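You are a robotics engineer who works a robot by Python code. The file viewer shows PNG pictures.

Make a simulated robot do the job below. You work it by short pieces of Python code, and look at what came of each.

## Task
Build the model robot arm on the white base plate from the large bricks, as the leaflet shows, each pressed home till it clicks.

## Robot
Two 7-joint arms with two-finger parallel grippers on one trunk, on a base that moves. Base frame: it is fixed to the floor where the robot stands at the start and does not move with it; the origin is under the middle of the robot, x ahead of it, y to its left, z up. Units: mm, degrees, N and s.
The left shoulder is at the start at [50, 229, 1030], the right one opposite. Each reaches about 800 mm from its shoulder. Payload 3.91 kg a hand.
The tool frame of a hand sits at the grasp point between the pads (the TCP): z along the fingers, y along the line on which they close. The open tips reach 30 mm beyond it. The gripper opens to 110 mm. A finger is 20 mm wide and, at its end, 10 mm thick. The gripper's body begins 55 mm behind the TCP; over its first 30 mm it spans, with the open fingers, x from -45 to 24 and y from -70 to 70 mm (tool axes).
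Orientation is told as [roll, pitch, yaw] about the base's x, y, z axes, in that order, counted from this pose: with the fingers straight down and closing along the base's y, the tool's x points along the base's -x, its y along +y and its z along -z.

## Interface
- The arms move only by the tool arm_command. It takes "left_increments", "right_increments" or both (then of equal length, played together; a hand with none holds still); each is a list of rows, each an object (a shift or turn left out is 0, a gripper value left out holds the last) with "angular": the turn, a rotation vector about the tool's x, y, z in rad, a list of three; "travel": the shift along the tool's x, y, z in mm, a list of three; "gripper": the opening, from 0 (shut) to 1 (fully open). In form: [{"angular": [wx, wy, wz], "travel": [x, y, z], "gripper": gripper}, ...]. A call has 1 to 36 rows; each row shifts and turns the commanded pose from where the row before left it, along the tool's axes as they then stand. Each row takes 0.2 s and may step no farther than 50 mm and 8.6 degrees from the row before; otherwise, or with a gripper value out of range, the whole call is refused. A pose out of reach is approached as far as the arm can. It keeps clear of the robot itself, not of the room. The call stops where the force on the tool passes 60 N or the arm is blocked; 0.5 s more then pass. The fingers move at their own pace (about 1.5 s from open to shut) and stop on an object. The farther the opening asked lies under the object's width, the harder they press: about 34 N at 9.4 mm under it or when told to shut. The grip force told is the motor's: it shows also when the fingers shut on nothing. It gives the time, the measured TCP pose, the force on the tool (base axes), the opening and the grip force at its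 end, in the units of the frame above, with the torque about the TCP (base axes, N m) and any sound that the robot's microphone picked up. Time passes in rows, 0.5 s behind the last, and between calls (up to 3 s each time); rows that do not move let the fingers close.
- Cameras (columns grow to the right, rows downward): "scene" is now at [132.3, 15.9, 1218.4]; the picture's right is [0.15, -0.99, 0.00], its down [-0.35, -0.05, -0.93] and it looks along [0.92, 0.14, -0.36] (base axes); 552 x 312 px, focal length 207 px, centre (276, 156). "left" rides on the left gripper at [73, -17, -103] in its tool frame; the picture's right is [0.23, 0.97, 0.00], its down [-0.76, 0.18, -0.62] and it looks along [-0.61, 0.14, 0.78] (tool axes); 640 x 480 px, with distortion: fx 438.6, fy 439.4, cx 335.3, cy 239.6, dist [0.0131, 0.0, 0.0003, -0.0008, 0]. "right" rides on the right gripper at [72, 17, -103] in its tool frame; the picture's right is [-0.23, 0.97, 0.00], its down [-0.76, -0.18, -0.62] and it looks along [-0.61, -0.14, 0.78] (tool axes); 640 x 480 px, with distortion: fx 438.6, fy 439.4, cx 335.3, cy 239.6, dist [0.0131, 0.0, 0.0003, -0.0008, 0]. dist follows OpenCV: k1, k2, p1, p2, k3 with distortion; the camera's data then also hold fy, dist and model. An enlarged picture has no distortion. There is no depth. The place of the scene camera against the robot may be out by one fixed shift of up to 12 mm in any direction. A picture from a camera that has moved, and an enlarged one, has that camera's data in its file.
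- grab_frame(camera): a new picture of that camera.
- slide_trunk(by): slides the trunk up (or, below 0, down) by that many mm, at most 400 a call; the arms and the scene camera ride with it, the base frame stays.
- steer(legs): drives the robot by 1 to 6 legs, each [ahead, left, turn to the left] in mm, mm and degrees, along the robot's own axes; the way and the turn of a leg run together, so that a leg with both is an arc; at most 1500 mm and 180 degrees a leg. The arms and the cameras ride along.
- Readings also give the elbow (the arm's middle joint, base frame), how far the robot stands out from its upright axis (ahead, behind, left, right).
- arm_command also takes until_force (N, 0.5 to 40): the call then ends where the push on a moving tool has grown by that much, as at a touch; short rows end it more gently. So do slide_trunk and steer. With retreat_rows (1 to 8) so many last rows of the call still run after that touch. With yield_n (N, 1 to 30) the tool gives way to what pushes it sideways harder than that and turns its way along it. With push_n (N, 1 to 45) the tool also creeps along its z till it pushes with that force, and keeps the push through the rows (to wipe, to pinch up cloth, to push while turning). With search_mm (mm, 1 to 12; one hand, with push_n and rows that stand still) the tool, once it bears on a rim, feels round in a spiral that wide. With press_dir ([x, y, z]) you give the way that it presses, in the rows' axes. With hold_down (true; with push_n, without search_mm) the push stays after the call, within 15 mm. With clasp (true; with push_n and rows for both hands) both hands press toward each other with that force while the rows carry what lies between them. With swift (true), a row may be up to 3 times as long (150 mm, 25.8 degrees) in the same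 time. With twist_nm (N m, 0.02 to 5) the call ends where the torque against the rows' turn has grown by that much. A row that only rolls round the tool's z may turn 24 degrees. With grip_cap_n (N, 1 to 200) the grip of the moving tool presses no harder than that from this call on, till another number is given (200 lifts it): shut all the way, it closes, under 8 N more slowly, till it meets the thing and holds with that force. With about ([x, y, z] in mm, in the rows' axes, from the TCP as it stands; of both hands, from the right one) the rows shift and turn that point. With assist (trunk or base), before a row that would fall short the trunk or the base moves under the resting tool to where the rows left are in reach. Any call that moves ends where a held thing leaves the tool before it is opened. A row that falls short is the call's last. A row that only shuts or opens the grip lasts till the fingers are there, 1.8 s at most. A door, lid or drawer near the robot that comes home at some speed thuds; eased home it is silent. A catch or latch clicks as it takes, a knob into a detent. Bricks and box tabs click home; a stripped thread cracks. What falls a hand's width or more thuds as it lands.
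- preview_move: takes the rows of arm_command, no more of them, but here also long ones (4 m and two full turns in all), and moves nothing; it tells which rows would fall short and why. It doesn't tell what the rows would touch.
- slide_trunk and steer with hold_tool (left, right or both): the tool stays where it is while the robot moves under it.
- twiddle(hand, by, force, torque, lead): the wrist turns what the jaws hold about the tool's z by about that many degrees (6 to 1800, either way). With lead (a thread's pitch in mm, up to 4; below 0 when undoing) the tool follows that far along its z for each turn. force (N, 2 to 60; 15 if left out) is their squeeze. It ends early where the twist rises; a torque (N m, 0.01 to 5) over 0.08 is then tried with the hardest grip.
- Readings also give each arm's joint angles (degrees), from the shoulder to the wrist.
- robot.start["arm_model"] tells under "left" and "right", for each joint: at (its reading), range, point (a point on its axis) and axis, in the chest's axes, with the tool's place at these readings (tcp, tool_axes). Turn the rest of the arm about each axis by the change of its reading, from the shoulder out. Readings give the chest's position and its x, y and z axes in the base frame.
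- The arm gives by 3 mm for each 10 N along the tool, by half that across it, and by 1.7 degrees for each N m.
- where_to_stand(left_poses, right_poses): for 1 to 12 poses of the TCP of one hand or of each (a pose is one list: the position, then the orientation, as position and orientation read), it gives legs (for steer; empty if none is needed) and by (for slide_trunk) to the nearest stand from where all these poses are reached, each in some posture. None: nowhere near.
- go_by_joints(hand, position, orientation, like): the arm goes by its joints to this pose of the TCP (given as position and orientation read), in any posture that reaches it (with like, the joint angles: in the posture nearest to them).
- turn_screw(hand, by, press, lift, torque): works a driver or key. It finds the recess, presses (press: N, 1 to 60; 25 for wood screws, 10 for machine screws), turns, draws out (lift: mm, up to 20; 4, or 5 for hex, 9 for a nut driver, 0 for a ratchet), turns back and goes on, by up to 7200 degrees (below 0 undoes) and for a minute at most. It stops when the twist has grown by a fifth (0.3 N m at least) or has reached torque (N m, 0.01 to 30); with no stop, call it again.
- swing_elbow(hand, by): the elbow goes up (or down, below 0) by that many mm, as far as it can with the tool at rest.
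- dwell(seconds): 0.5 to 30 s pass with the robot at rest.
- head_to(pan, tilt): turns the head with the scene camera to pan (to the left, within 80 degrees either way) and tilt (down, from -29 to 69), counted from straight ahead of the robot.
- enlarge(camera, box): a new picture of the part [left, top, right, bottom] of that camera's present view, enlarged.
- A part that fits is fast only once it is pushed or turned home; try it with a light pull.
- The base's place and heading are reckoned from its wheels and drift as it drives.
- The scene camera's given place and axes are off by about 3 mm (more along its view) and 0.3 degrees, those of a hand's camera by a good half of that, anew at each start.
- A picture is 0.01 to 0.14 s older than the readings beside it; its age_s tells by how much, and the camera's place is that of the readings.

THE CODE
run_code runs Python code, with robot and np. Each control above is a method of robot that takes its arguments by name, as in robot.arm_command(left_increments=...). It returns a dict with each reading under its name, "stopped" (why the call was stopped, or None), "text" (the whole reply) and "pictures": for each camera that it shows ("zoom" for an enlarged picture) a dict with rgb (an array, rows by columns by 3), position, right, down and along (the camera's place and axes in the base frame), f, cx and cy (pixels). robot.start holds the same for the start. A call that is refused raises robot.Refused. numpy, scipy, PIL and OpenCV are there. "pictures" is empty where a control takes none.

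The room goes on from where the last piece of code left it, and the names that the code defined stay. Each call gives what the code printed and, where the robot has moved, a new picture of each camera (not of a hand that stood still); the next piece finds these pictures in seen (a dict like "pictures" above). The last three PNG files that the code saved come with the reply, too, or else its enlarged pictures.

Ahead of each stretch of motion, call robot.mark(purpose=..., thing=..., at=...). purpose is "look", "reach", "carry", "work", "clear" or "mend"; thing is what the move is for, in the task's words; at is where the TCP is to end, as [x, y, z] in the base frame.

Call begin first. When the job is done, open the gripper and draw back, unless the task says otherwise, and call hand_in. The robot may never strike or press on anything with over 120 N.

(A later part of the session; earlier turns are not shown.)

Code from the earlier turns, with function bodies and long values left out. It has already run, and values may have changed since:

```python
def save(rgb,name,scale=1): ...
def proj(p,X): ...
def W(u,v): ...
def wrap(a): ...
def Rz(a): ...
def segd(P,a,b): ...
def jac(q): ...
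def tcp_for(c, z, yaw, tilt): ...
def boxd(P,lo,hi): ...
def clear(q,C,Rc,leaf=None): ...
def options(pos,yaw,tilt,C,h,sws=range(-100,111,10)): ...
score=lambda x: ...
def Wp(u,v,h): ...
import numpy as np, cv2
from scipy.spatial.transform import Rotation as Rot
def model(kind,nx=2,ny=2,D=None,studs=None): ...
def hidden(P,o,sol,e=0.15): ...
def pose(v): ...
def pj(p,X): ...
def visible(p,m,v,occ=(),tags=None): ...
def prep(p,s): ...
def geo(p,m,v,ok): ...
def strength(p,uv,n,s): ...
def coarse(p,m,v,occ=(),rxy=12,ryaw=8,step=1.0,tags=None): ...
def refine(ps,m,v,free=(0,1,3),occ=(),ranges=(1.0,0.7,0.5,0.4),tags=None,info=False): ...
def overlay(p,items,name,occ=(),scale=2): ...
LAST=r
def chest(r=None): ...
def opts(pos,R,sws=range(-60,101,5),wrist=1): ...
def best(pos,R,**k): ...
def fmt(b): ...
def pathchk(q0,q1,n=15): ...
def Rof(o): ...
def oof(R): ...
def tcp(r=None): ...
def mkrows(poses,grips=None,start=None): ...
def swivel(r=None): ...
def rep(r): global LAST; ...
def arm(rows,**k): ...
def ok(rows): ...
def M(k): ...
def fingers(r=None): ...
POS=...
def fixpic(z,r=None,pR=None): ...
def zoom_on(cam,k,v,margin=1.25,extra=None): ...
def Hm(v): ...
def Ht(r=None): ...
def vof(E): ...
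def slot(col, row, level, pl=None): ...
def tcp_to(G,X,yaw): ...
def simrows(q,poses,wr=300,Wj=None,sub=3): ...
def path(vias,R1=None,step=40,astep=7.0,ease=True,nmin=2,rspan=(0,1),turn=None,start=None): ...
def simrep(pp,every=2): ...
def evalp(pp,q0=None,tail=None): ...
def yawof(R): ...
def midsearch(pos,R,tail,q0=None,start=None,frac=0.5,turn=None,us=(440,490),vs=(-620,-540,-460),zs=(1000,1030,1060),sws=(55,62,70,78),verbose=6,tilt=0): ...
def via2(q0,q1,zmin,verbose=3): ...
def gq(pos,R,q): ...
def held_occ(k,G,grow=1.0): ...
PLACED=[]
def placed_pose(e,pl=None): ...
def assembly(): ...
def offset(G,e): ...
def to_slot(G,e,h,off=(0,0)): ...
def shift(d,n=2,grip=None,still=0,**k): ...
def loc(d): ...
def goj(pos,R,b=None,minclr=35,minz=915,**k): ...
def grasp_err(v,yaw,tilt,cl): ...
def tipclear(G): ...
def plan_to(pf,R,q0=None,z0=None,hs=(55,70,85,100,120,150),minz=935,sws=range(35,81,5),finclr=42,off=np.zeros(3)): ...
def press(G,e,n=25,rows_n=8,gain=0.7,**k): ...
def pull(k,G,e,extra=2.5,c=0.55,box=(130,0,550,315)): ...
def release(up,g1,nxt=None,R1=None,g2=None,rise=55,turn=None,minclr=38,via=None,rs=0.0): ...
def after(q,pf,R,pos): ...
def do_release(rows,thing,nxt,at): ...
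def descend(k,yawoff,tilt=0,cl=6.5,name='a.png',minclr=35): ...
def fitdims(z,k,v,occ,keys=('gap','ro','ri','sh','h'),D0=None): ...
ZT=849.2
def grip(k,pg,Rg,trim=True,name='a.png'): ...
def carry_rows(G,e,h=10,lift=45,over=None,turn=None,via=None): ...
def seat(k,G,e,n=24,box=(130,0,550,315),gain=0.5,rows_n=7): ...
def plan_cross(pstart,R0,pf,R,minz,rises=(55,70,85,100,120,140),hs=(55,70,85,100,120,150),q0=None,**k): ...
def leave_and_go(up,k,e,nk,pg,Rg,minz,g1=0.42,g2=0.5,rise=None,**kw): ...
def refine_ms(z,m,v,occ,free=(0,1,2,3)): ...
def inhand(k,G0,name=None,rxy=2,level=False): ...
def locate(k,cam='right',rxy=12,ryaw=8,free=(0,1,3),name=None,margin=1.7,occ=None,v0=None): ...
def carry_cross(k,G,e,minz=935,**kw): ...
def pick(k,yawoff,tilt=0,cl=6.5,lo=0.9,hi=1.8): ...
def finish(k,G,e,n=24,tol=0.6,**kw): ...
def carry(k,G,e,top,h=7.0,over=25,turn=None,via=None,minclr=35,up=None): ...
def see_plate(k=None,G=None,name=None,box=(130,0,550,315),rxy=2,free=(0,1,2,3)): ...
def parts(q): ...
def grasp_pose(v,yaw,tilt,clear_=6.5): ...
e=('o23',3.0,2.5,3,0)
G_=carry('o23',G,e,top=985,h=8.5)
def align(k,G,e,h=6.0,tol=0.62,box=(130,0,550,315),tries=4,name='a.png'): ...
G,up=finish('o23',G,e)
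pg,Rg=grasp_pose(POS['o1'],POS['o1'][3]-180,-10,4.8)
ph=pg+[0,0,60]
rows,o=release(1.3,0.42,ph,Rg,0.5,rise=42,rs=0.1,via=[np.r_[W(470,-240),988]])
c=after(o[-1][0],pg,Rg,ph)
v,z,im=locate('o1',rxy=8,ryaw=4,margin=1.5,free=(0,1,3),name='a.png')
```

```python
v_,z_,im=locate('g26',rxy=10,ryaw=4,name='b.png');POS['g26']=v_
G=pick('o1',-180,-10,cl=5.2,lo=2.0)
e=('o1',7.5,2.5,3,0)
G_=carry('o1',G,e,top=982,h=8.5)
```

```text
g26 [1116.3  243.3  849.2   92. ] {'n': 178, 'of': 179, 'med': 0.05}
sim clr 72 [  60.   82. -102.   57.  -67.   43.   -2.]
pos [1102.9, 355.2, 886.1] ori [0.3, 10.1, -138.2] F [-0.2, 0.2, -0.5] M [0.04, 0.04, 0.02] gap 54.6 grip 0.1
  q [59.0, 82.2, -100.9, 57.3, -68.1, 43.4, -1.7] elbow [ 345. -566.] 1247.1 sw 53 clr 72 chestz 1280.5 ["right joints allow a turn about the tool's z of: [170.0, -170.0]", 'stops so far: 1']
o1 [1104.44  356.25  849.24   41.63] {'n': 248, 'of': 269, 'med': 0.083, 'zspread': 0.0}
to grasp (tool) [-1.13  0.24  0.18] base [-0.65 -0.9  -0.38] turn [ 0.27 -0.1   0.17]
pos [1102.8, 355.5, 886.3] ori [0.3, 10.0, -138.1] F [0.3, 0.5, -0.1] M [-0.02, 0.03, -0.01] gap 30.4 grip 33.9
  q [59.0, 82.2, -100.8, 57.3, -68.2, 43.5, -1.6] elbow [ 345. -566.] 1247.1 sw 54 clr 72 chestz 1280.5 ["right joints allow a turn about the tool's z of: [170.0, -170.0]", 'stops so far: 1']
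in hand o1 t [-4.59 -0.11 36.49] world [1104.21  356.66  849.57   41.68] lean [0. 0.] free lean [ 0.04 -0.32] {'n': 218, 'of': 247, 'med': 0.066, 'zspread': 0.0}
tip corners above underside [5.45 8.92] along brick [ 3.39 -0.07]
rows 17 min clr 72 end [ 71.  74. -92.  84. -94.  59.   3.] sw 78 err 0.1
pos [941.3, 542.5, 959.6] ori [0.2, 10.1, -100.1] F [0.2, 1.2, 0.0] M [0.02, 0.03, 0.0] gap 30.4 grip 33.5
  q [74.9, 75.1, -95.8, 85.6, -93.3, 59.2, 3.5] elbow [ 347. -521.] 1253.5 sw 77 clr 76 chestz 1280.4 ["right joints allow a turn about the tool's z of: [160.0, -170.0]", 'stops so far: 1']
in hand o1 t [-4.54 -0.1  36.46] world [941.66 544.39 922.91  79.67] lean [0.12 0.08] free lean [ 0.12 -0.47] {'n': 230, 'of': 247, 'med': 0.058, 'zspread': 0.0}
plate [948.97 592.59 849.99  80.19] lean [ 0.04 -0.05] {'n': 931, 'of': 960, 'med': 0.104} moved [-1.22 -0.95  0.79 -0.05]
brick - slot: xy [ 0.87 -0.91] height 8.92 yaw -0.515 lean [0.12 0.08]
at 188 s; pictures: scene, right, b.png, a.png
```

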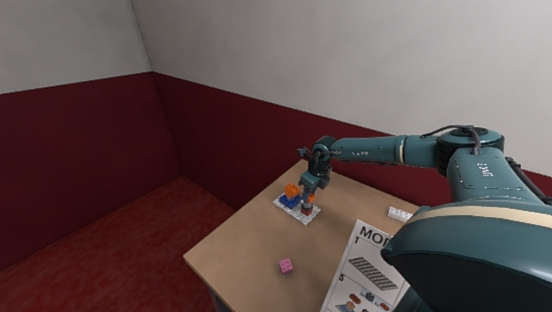

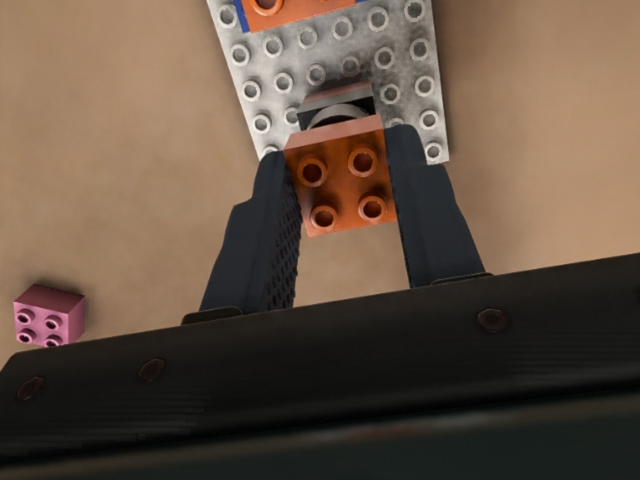

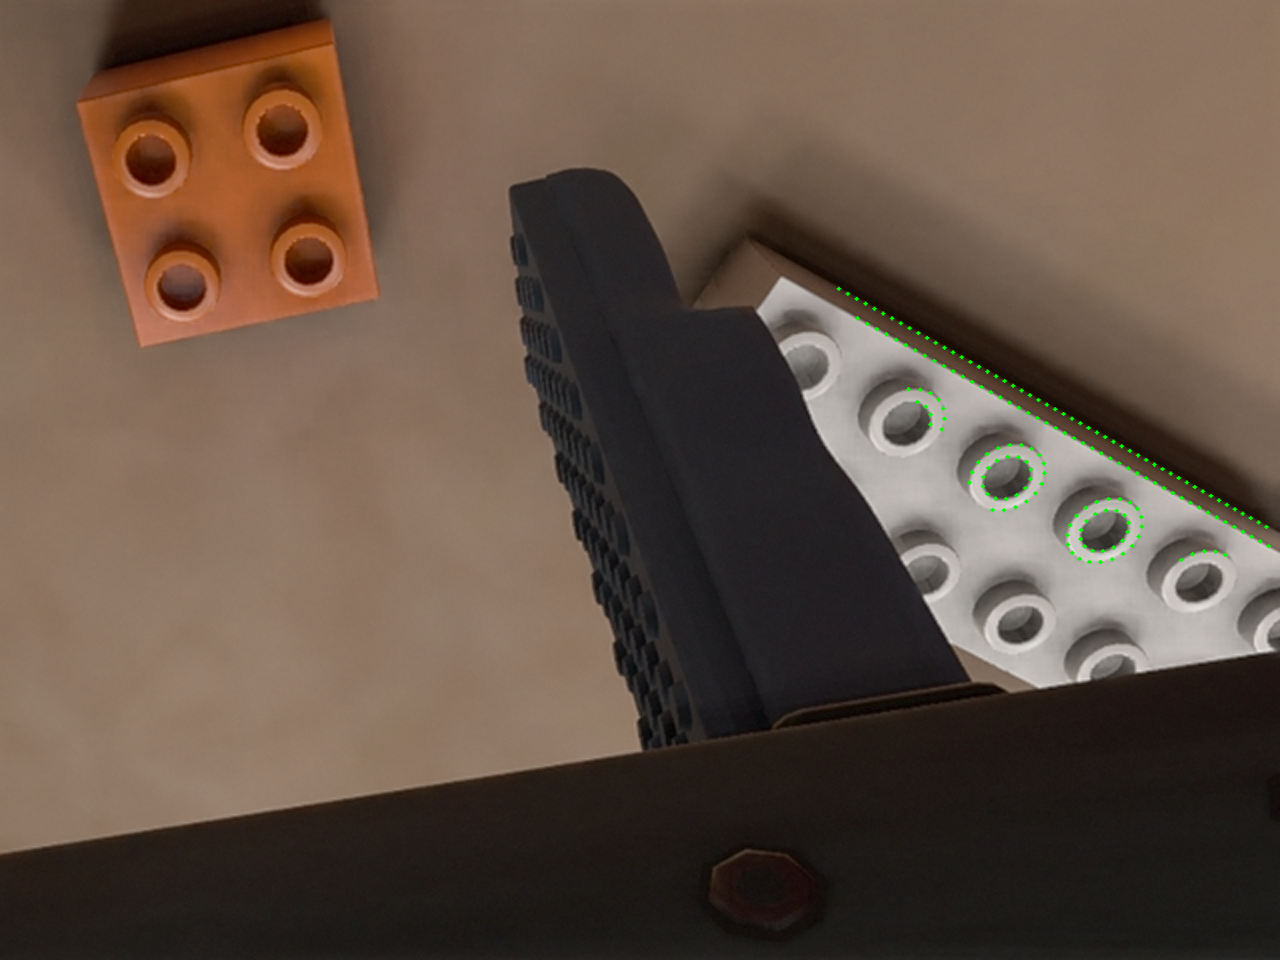

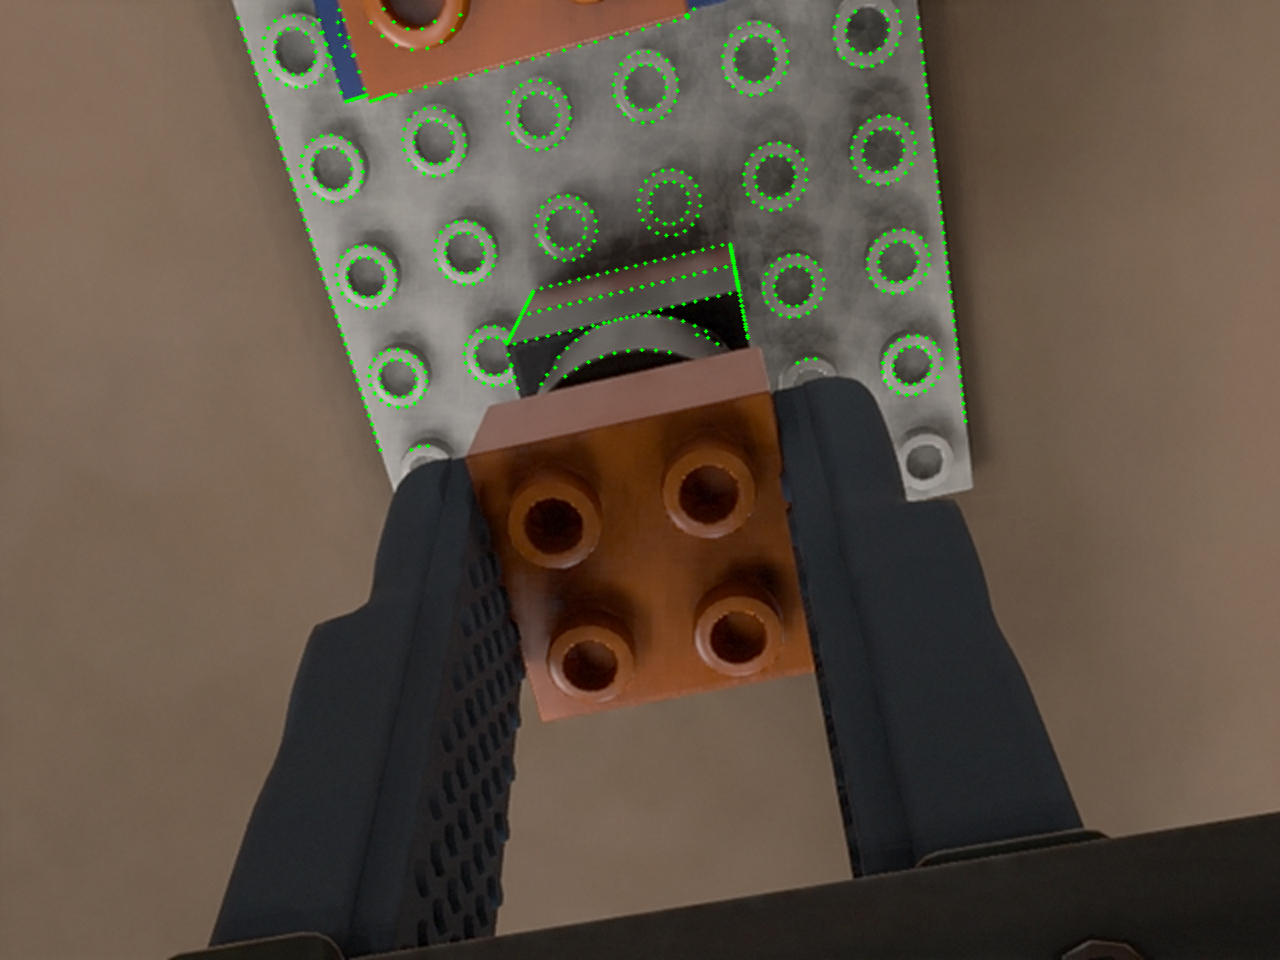

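```python
G=G_
G,up=finish('o1',G,e);print(up)
```

```text
brick - slot: xy [ 0.87 -0.91] height 8.92 yaw -0.515 lean [0.12 0.08]
pos [940.3, 546.1, 956.3] ori [0.2, 10.1, -100.1] F [0.2, -0.5, 0.2] M [-0.02, 0.02, -0.01] gap 30.4 grip 34.2
  q [74.6, 74.8, -95.9, 85.4, -93.4, 58.9, 3.7] elbow [ 345. -521.] 1249.1 sw 77 clr 76 chestz 1280.5 ["right joints allow a turn about the tool's z of: [160.0, -170.0]", 'stops so far: 1']
plate [948.95 594.91 849.17  80.19] lean [0.05 0.01] {'n': 898, 'of': 936, 'med': 0.111} moved [-0.02  2.31 -0.82 -0.  ]
brick - slot: xy [-0.11  0.38] height 6.44 yaw -0.515 lean [0.12 0.08]
pos [940.7, 544.8, 949.6] ori [0.5, 10.5, -99.9] F [-0.1, -3.6, 24.1] M [-0.3, -0.04, 0.12] gap 30.4 grip 33.4
  q [73.5, 74.1, -95.9, 84.4, -93.7, 57.7, 3.5] elbow [ 347. -518.] 1247.4 sw 76 clr 76 chestz 1281.2 ["right joints allow a turn about the tool's z of: [170.0, -170.0]", 'heard: click', 'stops so far: 1']
in hand o1 t [-4.57 -0.12 36.51] world [941.27 546.89 912.87  79.83] lean [ 0.46 -0.28] free lean [ 0.4  -0.87] {'n': 230, 'of': 247, 'med': 0.066, 'zspread': 0.0}
plate [949.41 594.01 848.71  80.23] lean [ 0.26 -0.02] {'n': 872, 'of': 914, 'med': 0.106} moved [ 0.46 -0.9  -0.46  0.04]
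brick - slot: xy [0.01 0.19] height 0.16 yaw -0.395 lean [ 0.46 -0.28]
clicked True
pos [939.9, 544.0, 951.9] ori [0.1, 10.0, -100.0] F [-0.1, -0.7, -1.2] M [-0.05, 0.03, -0.01] gap 30.4 grip 33.7
  q [73.7, 74.6, -95.5, 85.2, -93.5, 58.6, 3.6] elbow [ 346. -517.] 1248.7 sw 77 clr 74 chestz 1279.5 ["right joints allow a turn about the tool's z of: [160.0, -170.0]", 'stops so far: 1']
plate [948.56 593.09 850.96  79.97] lean [-0.05  0.31] {'n': 867, 'of': 911, 'med': 0.103} moved [ 0.77  0.63  0.38 -0.23]
brick - slot: xy [-0.04 -0.  ] height 0.19 yaw -0.165 lean [0.03 0.19]
rose 2.3 mean F [-0.33, 0.19, -1.19]
2.1602913769045244
at 192 s; pictures: scene, right, a.png
```

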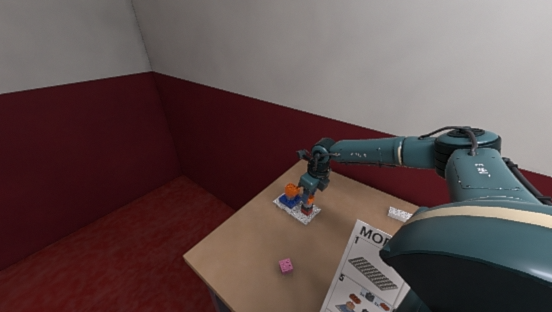

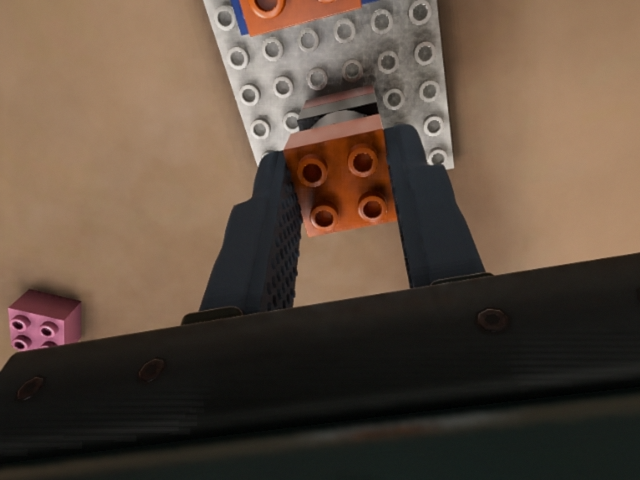

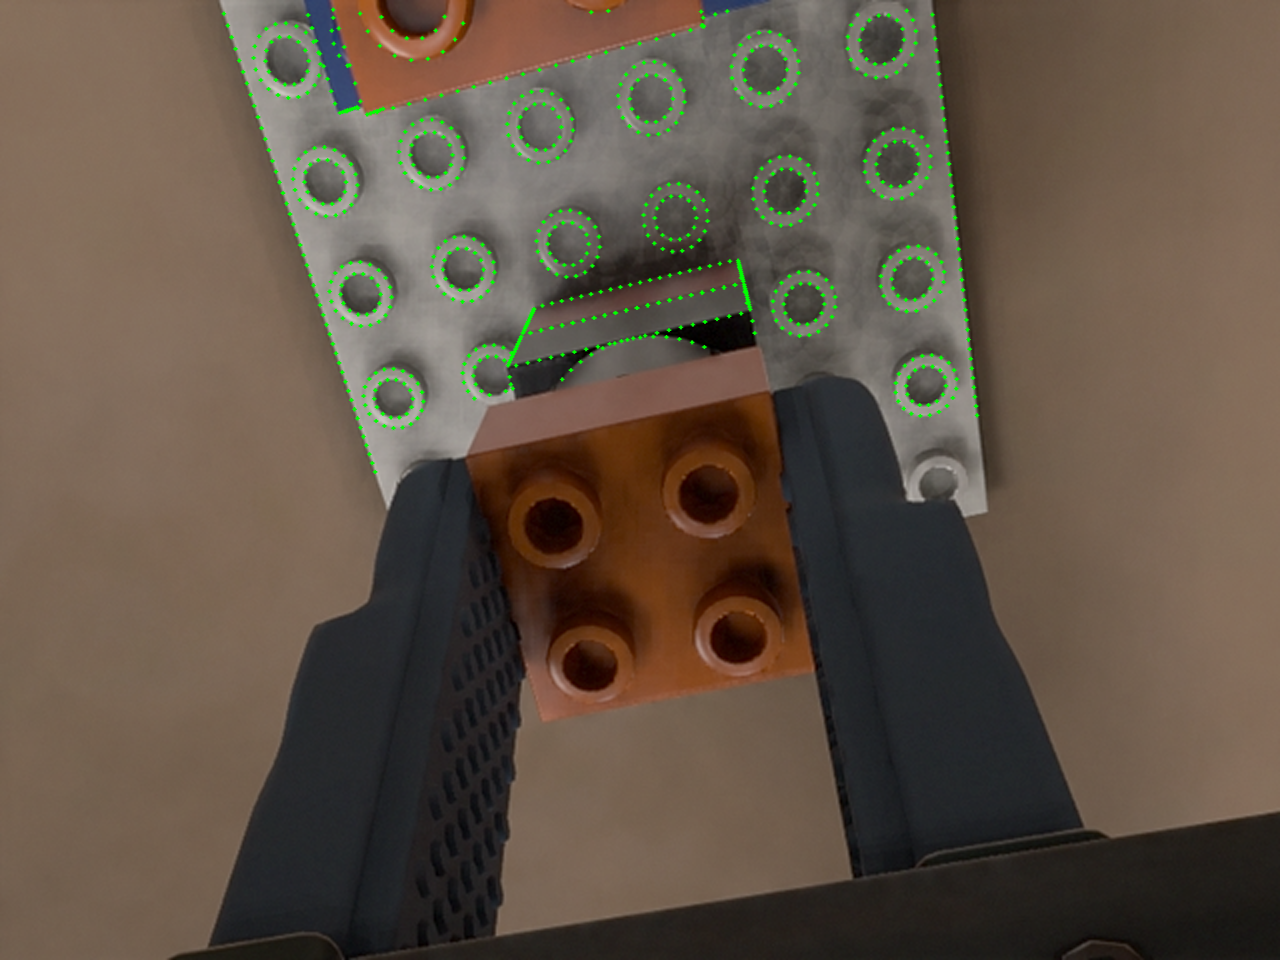

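```python
CURK='g26'
pg,Rg=grasp_pose(POS['g26'],POS['g26'][3]-180,0,5.0);ph=pg+[0,0,65];print(fmt(best(pg,Rg)))
rows,o=release(2.0,0.42,ph,Rg,0.5,rise=40,rs=0.1,via=[np.r_[W(490,-330),980]]);c=after(o[-1][0],pg,Rg,ph)
print(ok(rows))
if c>45 and ok(rows):
    r=do_release(rows,"second orange 2x2 brick","long 2x6 brick",pg);PLACED.append(e);POS['plate'][2]=ZT
    v,z,im=locate('g26',rxy=6,ryaw=4,margin=1.3,free=(0,1,3),name='a.png');POS['g26']=v
```

```text
sw 35 q [  67.   83. -125.   43.  -43.   52.  -75.] marg 22 clr 73 sv 0.14
rows 23 min clr 74 end [  68.   93. -105.   54.  -65.   62.  -66.] sw 56
  then down: [  58.   83. -113.   43.  -47.   53.  -74.] clr 71 sw 38
True
pos [939.5, 544.7, 978.7] ori [0.2, 10.1, -99.8] F [-0.4, -0.3, 0.2] M [0.0, -0.03, -0.02] gap 46.3 grip 0.1
  q [76.0, 76.2, -93.7, 87.4, -93.5, 62.6, 3.7] elbow [ 347. -527.] 1257.3 sw 79 clr 78 chestz 1279.6 ["right joints allow a turn about the tool's z of: [160.0, -170.0]", 'stops so far: 1']
pos [1117.4, 245.3, 950.6] ori [0.2, 0.3, -87.9] F [-0.8, 0.1, 0.3] M [-0.03, 0.01, -0.01] gap 55.5 grip 0.0
  q [61.6, 92.8, -99.1, 53.8, -64.4, 61.2, -65.9] elbow [ 341. -613.] 1277.8 sw 55 clr 89 chestz 1279.7 ["right joints allow a turn about the tool's z of: [230.0, -100.0]", 'stops so far: 1']
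g26 [1115.91  244.51  849.2    91.97] {'n': 589, 'of': 602, 'med': 0.095}
at 198 s; pictures: scene, right, a.png
```

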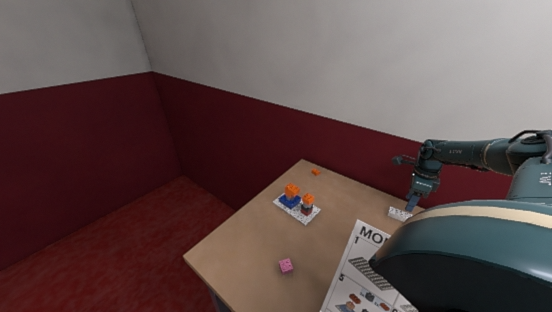

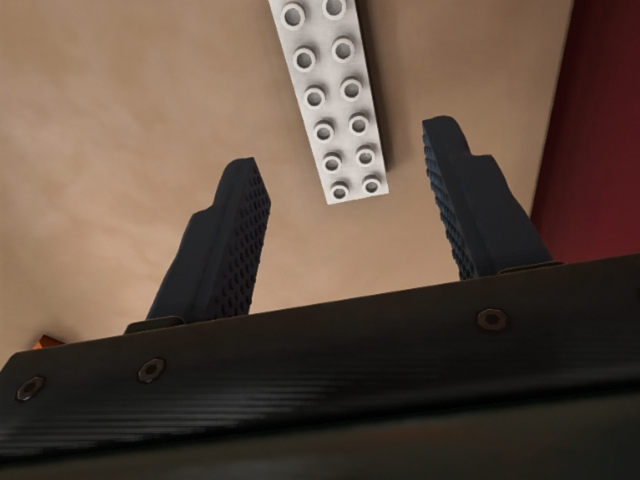

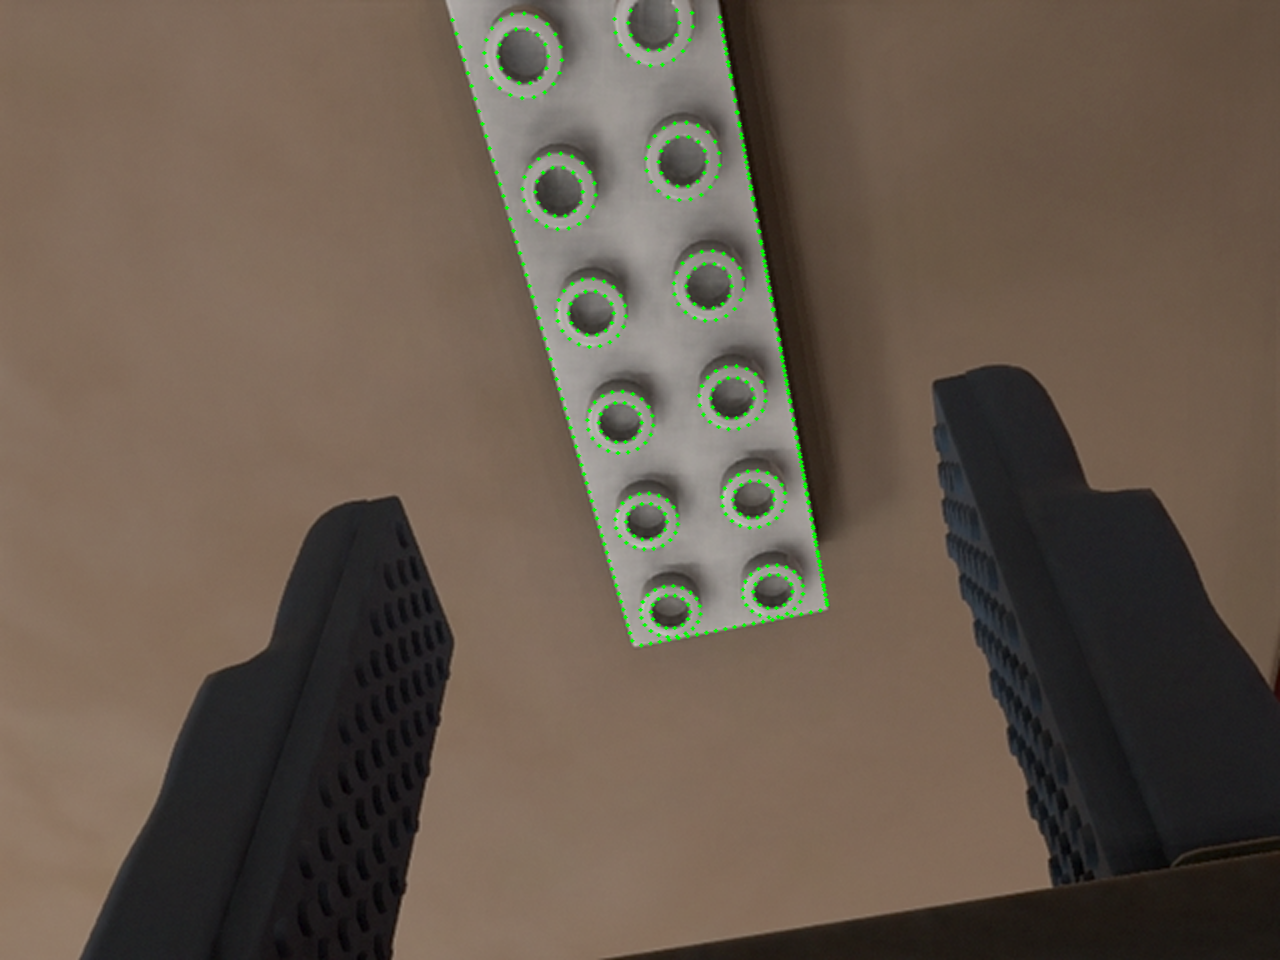

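```python
G=pick('g26',-180,0,cl=5.2,lo=2.2)
e=('g26',5.5,2.5,4,0)
G_=carry('g26',G,e,top=1002,h=9)
```

```text
sim clr 70 [  53.   83. -106.   44.  -49.   53.  -73.]
pos [1116.0, 245.1, 885.3] ori [-0.3, -0.1, -87.8] F [0.3, 0.5, -0.2] M [0.04, 0.0, 0.02] gap 55.5 grip 0.0
  q [51.9, 83.0, -104.8, 42.6, -48.6, 54.0, -74.0] elbow [ 345. -573.] 1239.7 sw 40 clr 69 chestz 1279.7 ["right joints allow a turn about the tool's z of: [250.0, -100.0]", 'stops so far: 1']
g26 [1115.39  245.06  850.32   92.01] {'n': 546, 'of': 572, 'med': 0.081, 'zspread': 0.0}
to grasp (tool) [-0.02 -0.61 -0.22] base [-0.61 -0.04  0.22] turn [-0.3   0.1   0.19]
pos [1116.1, 245.1, 885.4] ori [-0.2, 0.0, -87.8] F [0.7, 0.1, -0.5] M [0.03, 0.01, -0.02] gap 30.5 grip 33.8
  q [51.9, 83.0, -104.8, 42.7, -48.6, 53.9, -74.0] elbow [ 344. -574.] 1240.4 sw 40 clr 69 chestz 1279.6 ["right joints allow a turn about the tool's z of: [250.0, -100.0]", 'stops so far: 1']
in hand g26 t [ 0.08 -0.13 35.3 ] world [1115.84  245.17  850.1    92.04] lean [0. 0.] free lean [ 0.27 -0.33] {'n': 525, 'of': 557, 'med': 0.09, 'zspread': 0.0}
tip corners above underside [5.3 5.3] along brick [-0.08 -0.15]
rows 24 min clr 61 end [ 71.  63. -84.  70. -94.  76.  -1.] sw 86 err 0.1
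pos [945.2, 576.9, 973.1] ori [-0.2, -0.2, -99.7] F [-1.2, 0.2, 0.2] M [0.02, -0.01, 0.0] gap 30.5 grip 33.7
  q [70.7, 63.3, -83.4, 70.8, -94.5, 77.5, -0.9] elbow [ 335. -464.] 1231.9 sw 86 clr 63 chestz 1281.8 ["right joints allow a turn about the tool's z of: [170.0, -170.0]", 'stops so far: 1']
in hand g26 t [ 0.14 -0.1  35.27] world [944.99 576.96 937.83  80.14] lean [-0.2   0.03] free lean [ 0.06 -0.12] {'n': 524, 'of': 550, 'med': 0.09, 'zspread': 0.0}
plate [948.07 593.92 849.07  80.2 ] lean [ 0.3  -0.16] {'n': 429, 'of': 452, 'med': 0.08} moved [-0.5   0.83 -0.13  0.23]
brick - slot: xy [-0.36 -1.19] height 5.56 yaw -0.055 lean [-0.2   0.03]
at 206 s; pictures: scene, right, a.png
```

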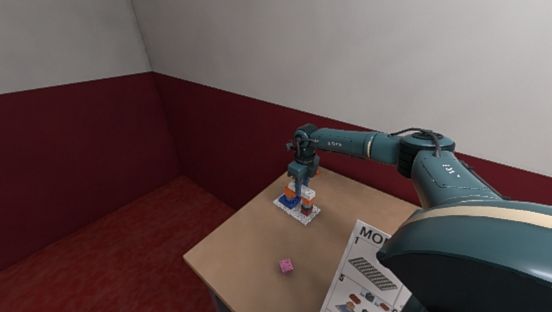

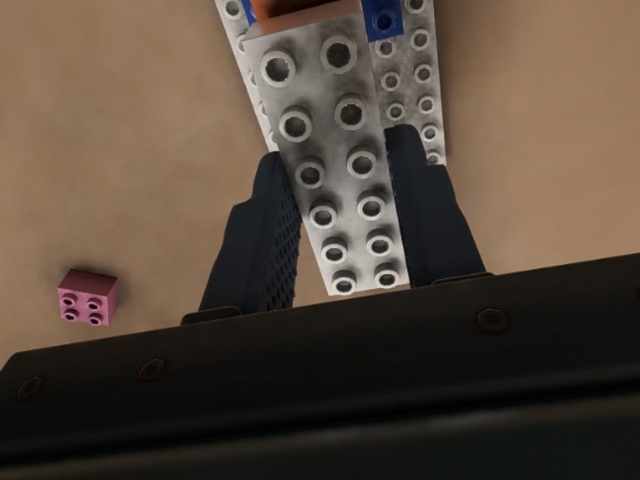

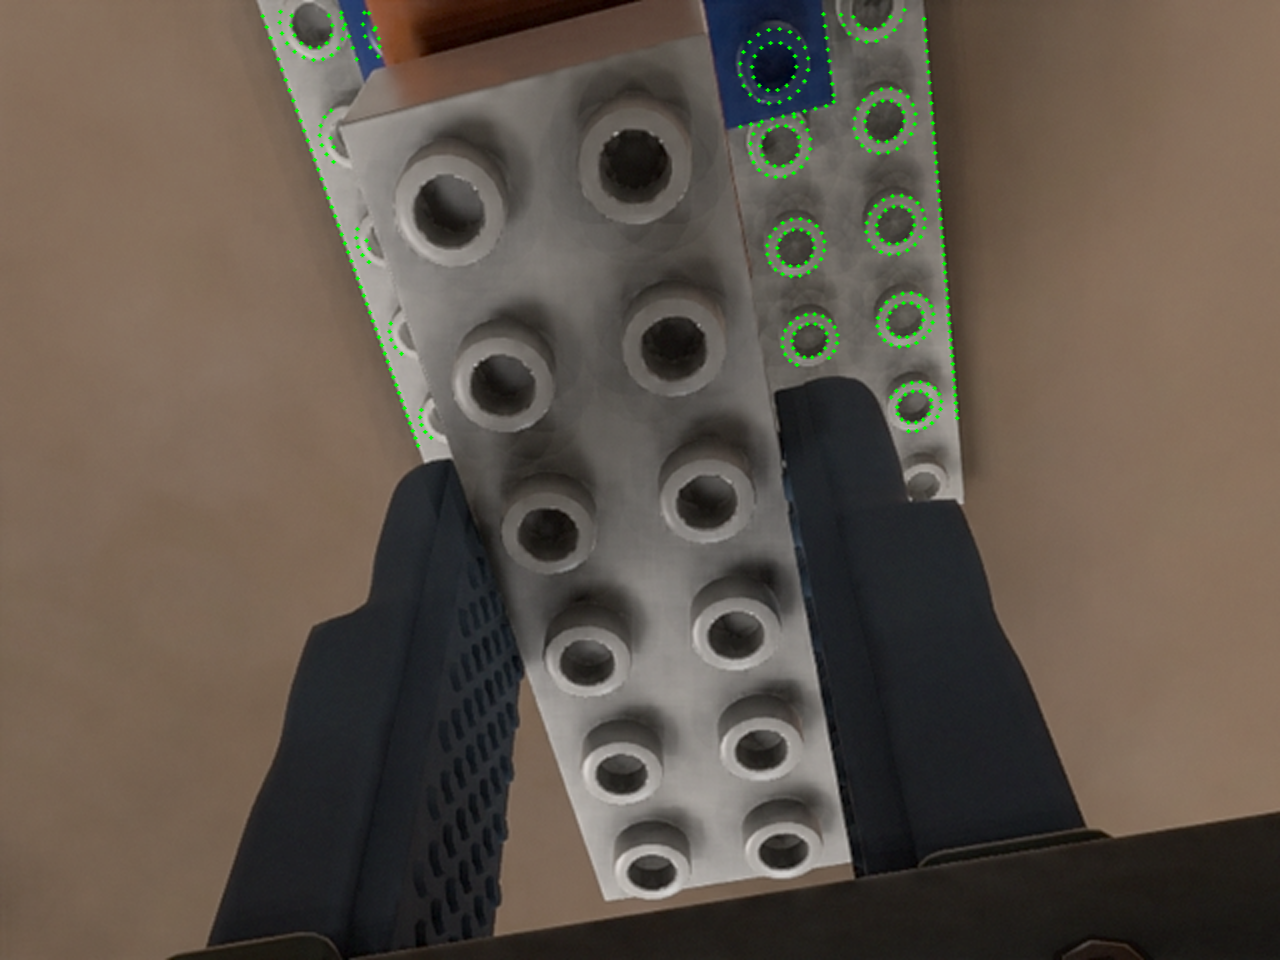

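```python
G=G_
def side_check(k,G,name='b.png'):
    c=slot(4.5,2.5,2.5);s=robot.grab_frame(camera='scene')['pictures']['scene'];u,v_=proj(s,c)[0]
    z=robot.enlarge(camera='scene',box=[int(u-46),int(v_-26),int(u+46),int(v_+26)])['pictures']['zoom'];z['position']=z['position']+[5,1.6,0]
    m=assembly();occ=fingers()+(held_occ(k,G,0.3) if k else [])
    va=coarse(z,m,POS['plate'],occ,5,0);va,s1=refine(z,m,va,(0,1,3),occ);items=[(m,va)]
    print('side: assembly',(va-POS['plate']).round(2),s1)
    if k:
        vb0=vof(Ht()@G);vb=vb0.copy();vb[:3]+=(va-POS['plate'])[:3];vb,s2=refine(z,M(k),vb,(0,1,3),fingers());items.append((M(k),vb))
        print('side: brick - slot',(vb[:3]-placed_pose(e,va)[:3]).round(2),'yaw',wrap(2*(vb[3]-va[3])).round(2)/2,s2)
    save(z['rgb'],name,2.5);overlay(z,items,'c.png',fingers(),scale=2.5);return z
zs=side_check('g26',G)
for box in ((130,0,550,315),(200,0,470,200)):
    see_plate('g26',G,None,box=box,rxy=0);offset(G,e)
```

```text
side: assembly [-0.66 -0.47  0.    0.11] {'n': 1839, 'of': 2388, 'med': 0.29}
side: brick - slot [-0.7  -1.24  5.56] yaw 0.085 {'n': 277, 'of': 359, 'med': 0.199}
plate [948.06 593.92 849.06  80.2 ] lean [ 0.3  -0.17] {'n': 429, 'of': 452, 'med': 0.078} moved [-0. -0. -0.  0.]
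brick - slot: xy [-0.35 -1.19] height 5.57 yaw -0.055 lean [-0.2   0.03]
plate [948.06 593.87 848.98  80.21] lean [ 0.33 -0.17] {'n': 440, 'of': 465, 'med': 0.074} moved [-0.01 -0.05 -0.08  0.02]
brick - slot: xy [-0.35 -1.14] height 5.65 yaw -0.075 lean [-0.2   0.03]
at 206 s; pictures: b.png, c.png
```

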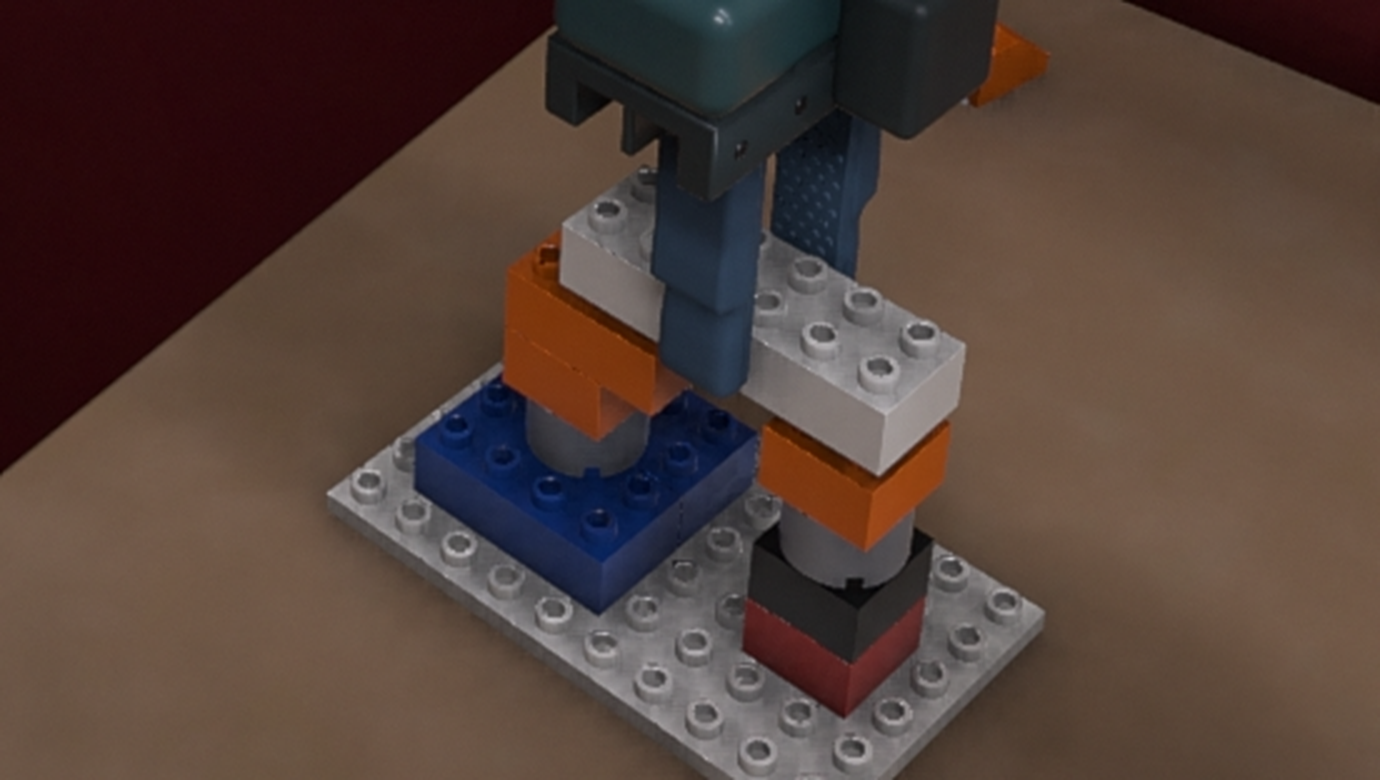

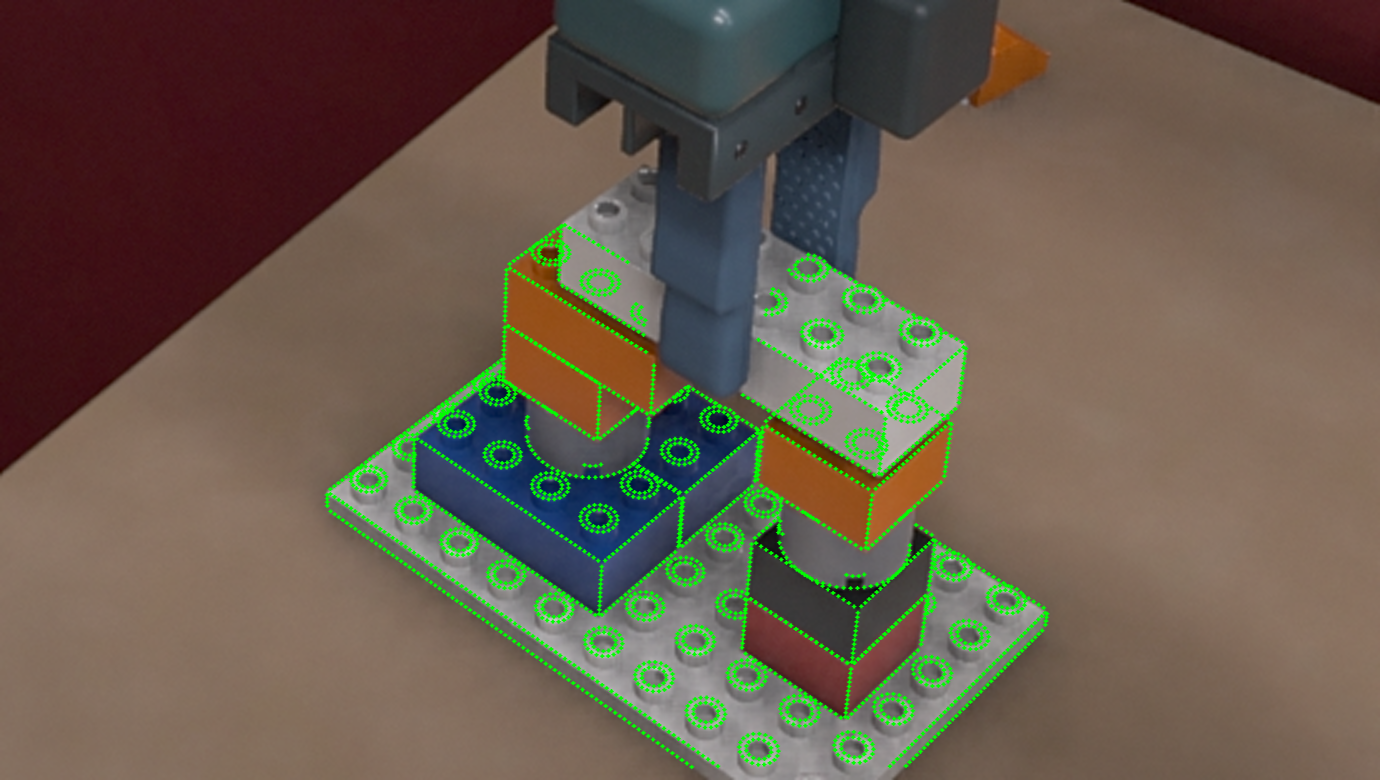

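```python
import inspect
G,up=finish('g26',G,e,n=28);print(up)
```

```text
brick - slot: xy [-0.35 -1.14] height 5.65 yaw -0.075 lean [-0.2   0.03]
pos [946.9, 576.1, 972.8] ori [-0.2, -0.5, -99.7] F [0.4, -0.8, -0.6] M [0.0, 0.02, 0.0] gap 30.5 grip 33.9
  q [70.8, 63.2, -83.3, 70.4, -94.5, 77.5, -1.1] elbow [ 332. -462.] 1233.4 sw 86 clr 63 chestz 1281.8 ["right joints allow a turn about the tool's z of: [170.0, -170.0]", 'stops so far: 1']
plate [948.84 592.38 848.79  80.25] lean [-0.01 -0.11] {'n': 449, 'of': 470, 'med': 0.086} moved [ 0.78 -1.49 -0.19  0.03]
brick - slot: xy [ 0.52 -0.63] height 5.54 yaw -0.105 lean [-0.49  0.08]
pos [946.9, 576.1, 972.8] ori [-0.2, -0.5, -99.7] F [-0.6, -1.6, -0.4] M [-0.03, 0.0, 0.0] gap 30.5 grip 33.9
  q [70.8, 63.2, -83.3, 70.4, -94.5, 77.5, -1.1] elbow [ 332. -462.] 1233.4 sw 86 clr 63 chestz 1281.8 ["right joints allow a turn about the tool's z of: [170.0, -170.0]", 'stops so far: 1']
plate [948.85 592.38 848.84  80.24] lean [ 0.01 -0.11] {'n': 448, 'of': 470, 'med': 0.081} moved [ 0.    0.    0.04 -0.  ]
brick - slot: xy [ 0.52 -0.64] height 5.49 yaw -0.1 lean [-0.49  0.08]
pos [947.4, 577.9, 973.5] ori [-0.2, -0.5, -99.7] F [0.6, -0.4, 0.2] M [0.0, -0.01, 0.01] gap 30.5 grip 34.0
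  q [70.8, 63.0, -83.3, 70.3, -94.5, 77.6, -1.0] elbow [ 331. -455.] 1232.5 sw 86 clr 63 chestz 1281.8 ["right joints allow a turn about the tool's z of: [170.0, -170.0]", 'stops so far: 1']
plate [949.86 593.3  849.59  80.24] lean [ 0.04 -0.13] {'n': 439, 'of': 455, 'med': 0.082} moved [ 1.01  0.92  0.75 -0.  ]
brick - slot: xy [0.01 0.25] height 5.44 yaw -0.1 lean [-0.49  0.08]
pos [945.9, 578.4, 967.8] ori [-0.1, 0.0, -99.8] F [-0.7, -4.0, 28.3] M [-0.17, 0.13, 0.05] gap 30.5 grip 34.3
  q [69.8, 62.4, -83.2, 69.0, -94.5, 76.4, -1.7] elbow [ 332. -457.] 1228.7 sw 86 clr 61 chestz 1281.8 ["right joints allow a turn about the tool's z of: [170.0, -170.0]", 'heard: click', 'stops so far: 1']
in hand g26 t [ 0.16 -0.12 35.25] world [945.75 578.59 932.55  80.01] lean [-0.02 -0.1 ] free lean [ 0.12 -0.16] {'n': 533, 'of': 556, 'med': 0.084, 'zspread': 0.0}
plate [948.59 594.36 849.59  80.16] lean [ 0.02 -0.07] {'n': 449, 'of': 471, 'med': 0.091} moved [-1.26  1.06  0.   -0.08]
brick - slot: xy [-0.11 -0.  ] height -0.24 yaw -0.15 lean [-0.02 -0.1 ]
clicked True
pos [945.7, 575.6, 970.5] ori [-0.2, -0.5, -99.8] F [1.4, -0.6, -0.7] M [-0.01, -0.01, 0.02] gap 30.5 grip 33.9
  q [70.2, 63.0, -83.0, 70.2, -94.6, 77.3, -1.1] elbow [ 332. -463.] 1229.4 sw 86 clr 63 chestz 1282.3 ["right joints allow a turn about the tool's z of: [170.0, -170.0]", 'stops so far: 1']
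plate [948.31 591.25 852.22  80.16] lean [-0.41  0.13] {'n': 449, 'of': 471, 'med': 0.091} moved [0.29 0.68 0.07 0.  ]
brick - slot: xy [-0.14  0.01] height -0.17 yaw -0.155 lean [-0.49  0.09]
rose 2.7 mean F [0.42, -0.56, -1.51]
3.4229473117004545
at 212 s; pictures: scene, right, a.png
```

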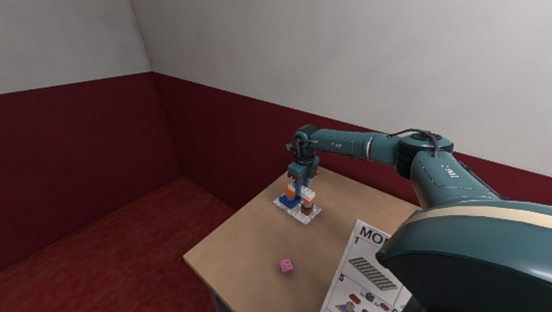

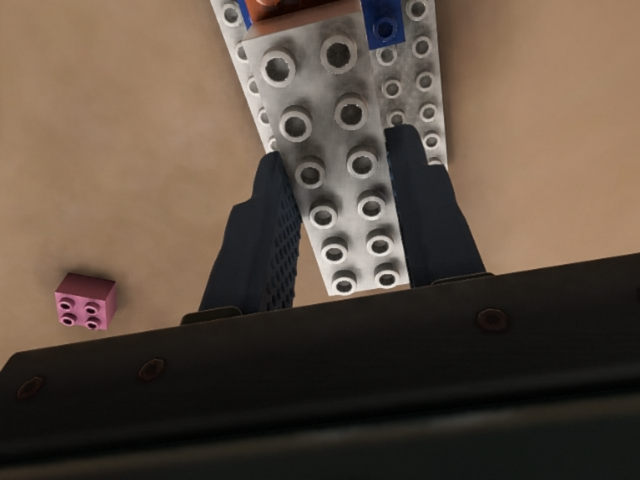

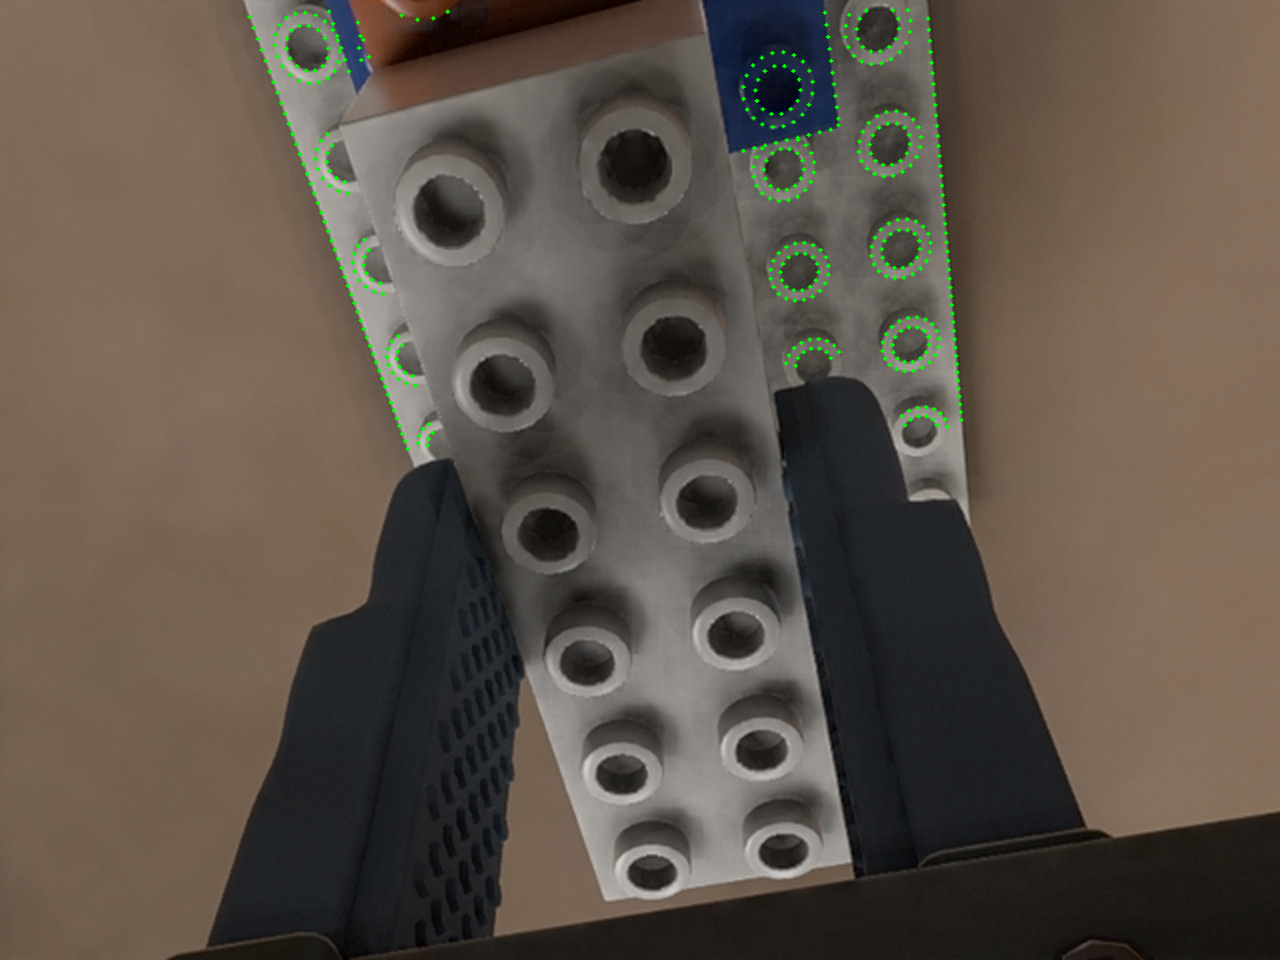

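```python
z=side_check('g26',G)
import os,glob
print(os.getcwd(),[(f,os.path.getsize(f)) for f in glob.glob('*.png')])
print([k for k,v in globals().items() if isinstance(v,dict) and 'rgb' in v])
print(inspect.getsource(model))
```

```text
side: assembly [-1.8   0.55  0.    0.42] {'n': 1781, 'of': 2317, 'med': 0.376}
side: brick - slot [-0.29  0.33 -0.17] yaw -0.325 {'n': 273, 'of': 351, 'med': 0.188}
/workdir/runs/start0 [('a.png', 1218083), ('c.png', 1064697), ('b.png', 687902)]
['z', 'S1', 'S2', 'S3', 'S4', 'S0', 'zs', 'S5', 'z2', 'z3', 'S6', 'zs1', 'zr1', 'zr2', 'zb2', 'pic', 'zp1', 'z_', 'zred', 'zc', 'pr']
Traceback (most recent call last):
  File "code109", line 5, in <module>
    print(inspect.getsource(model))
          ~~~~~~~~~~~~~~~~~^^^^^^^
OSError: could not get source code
at 212 s; pictures: b.png, c.png
```

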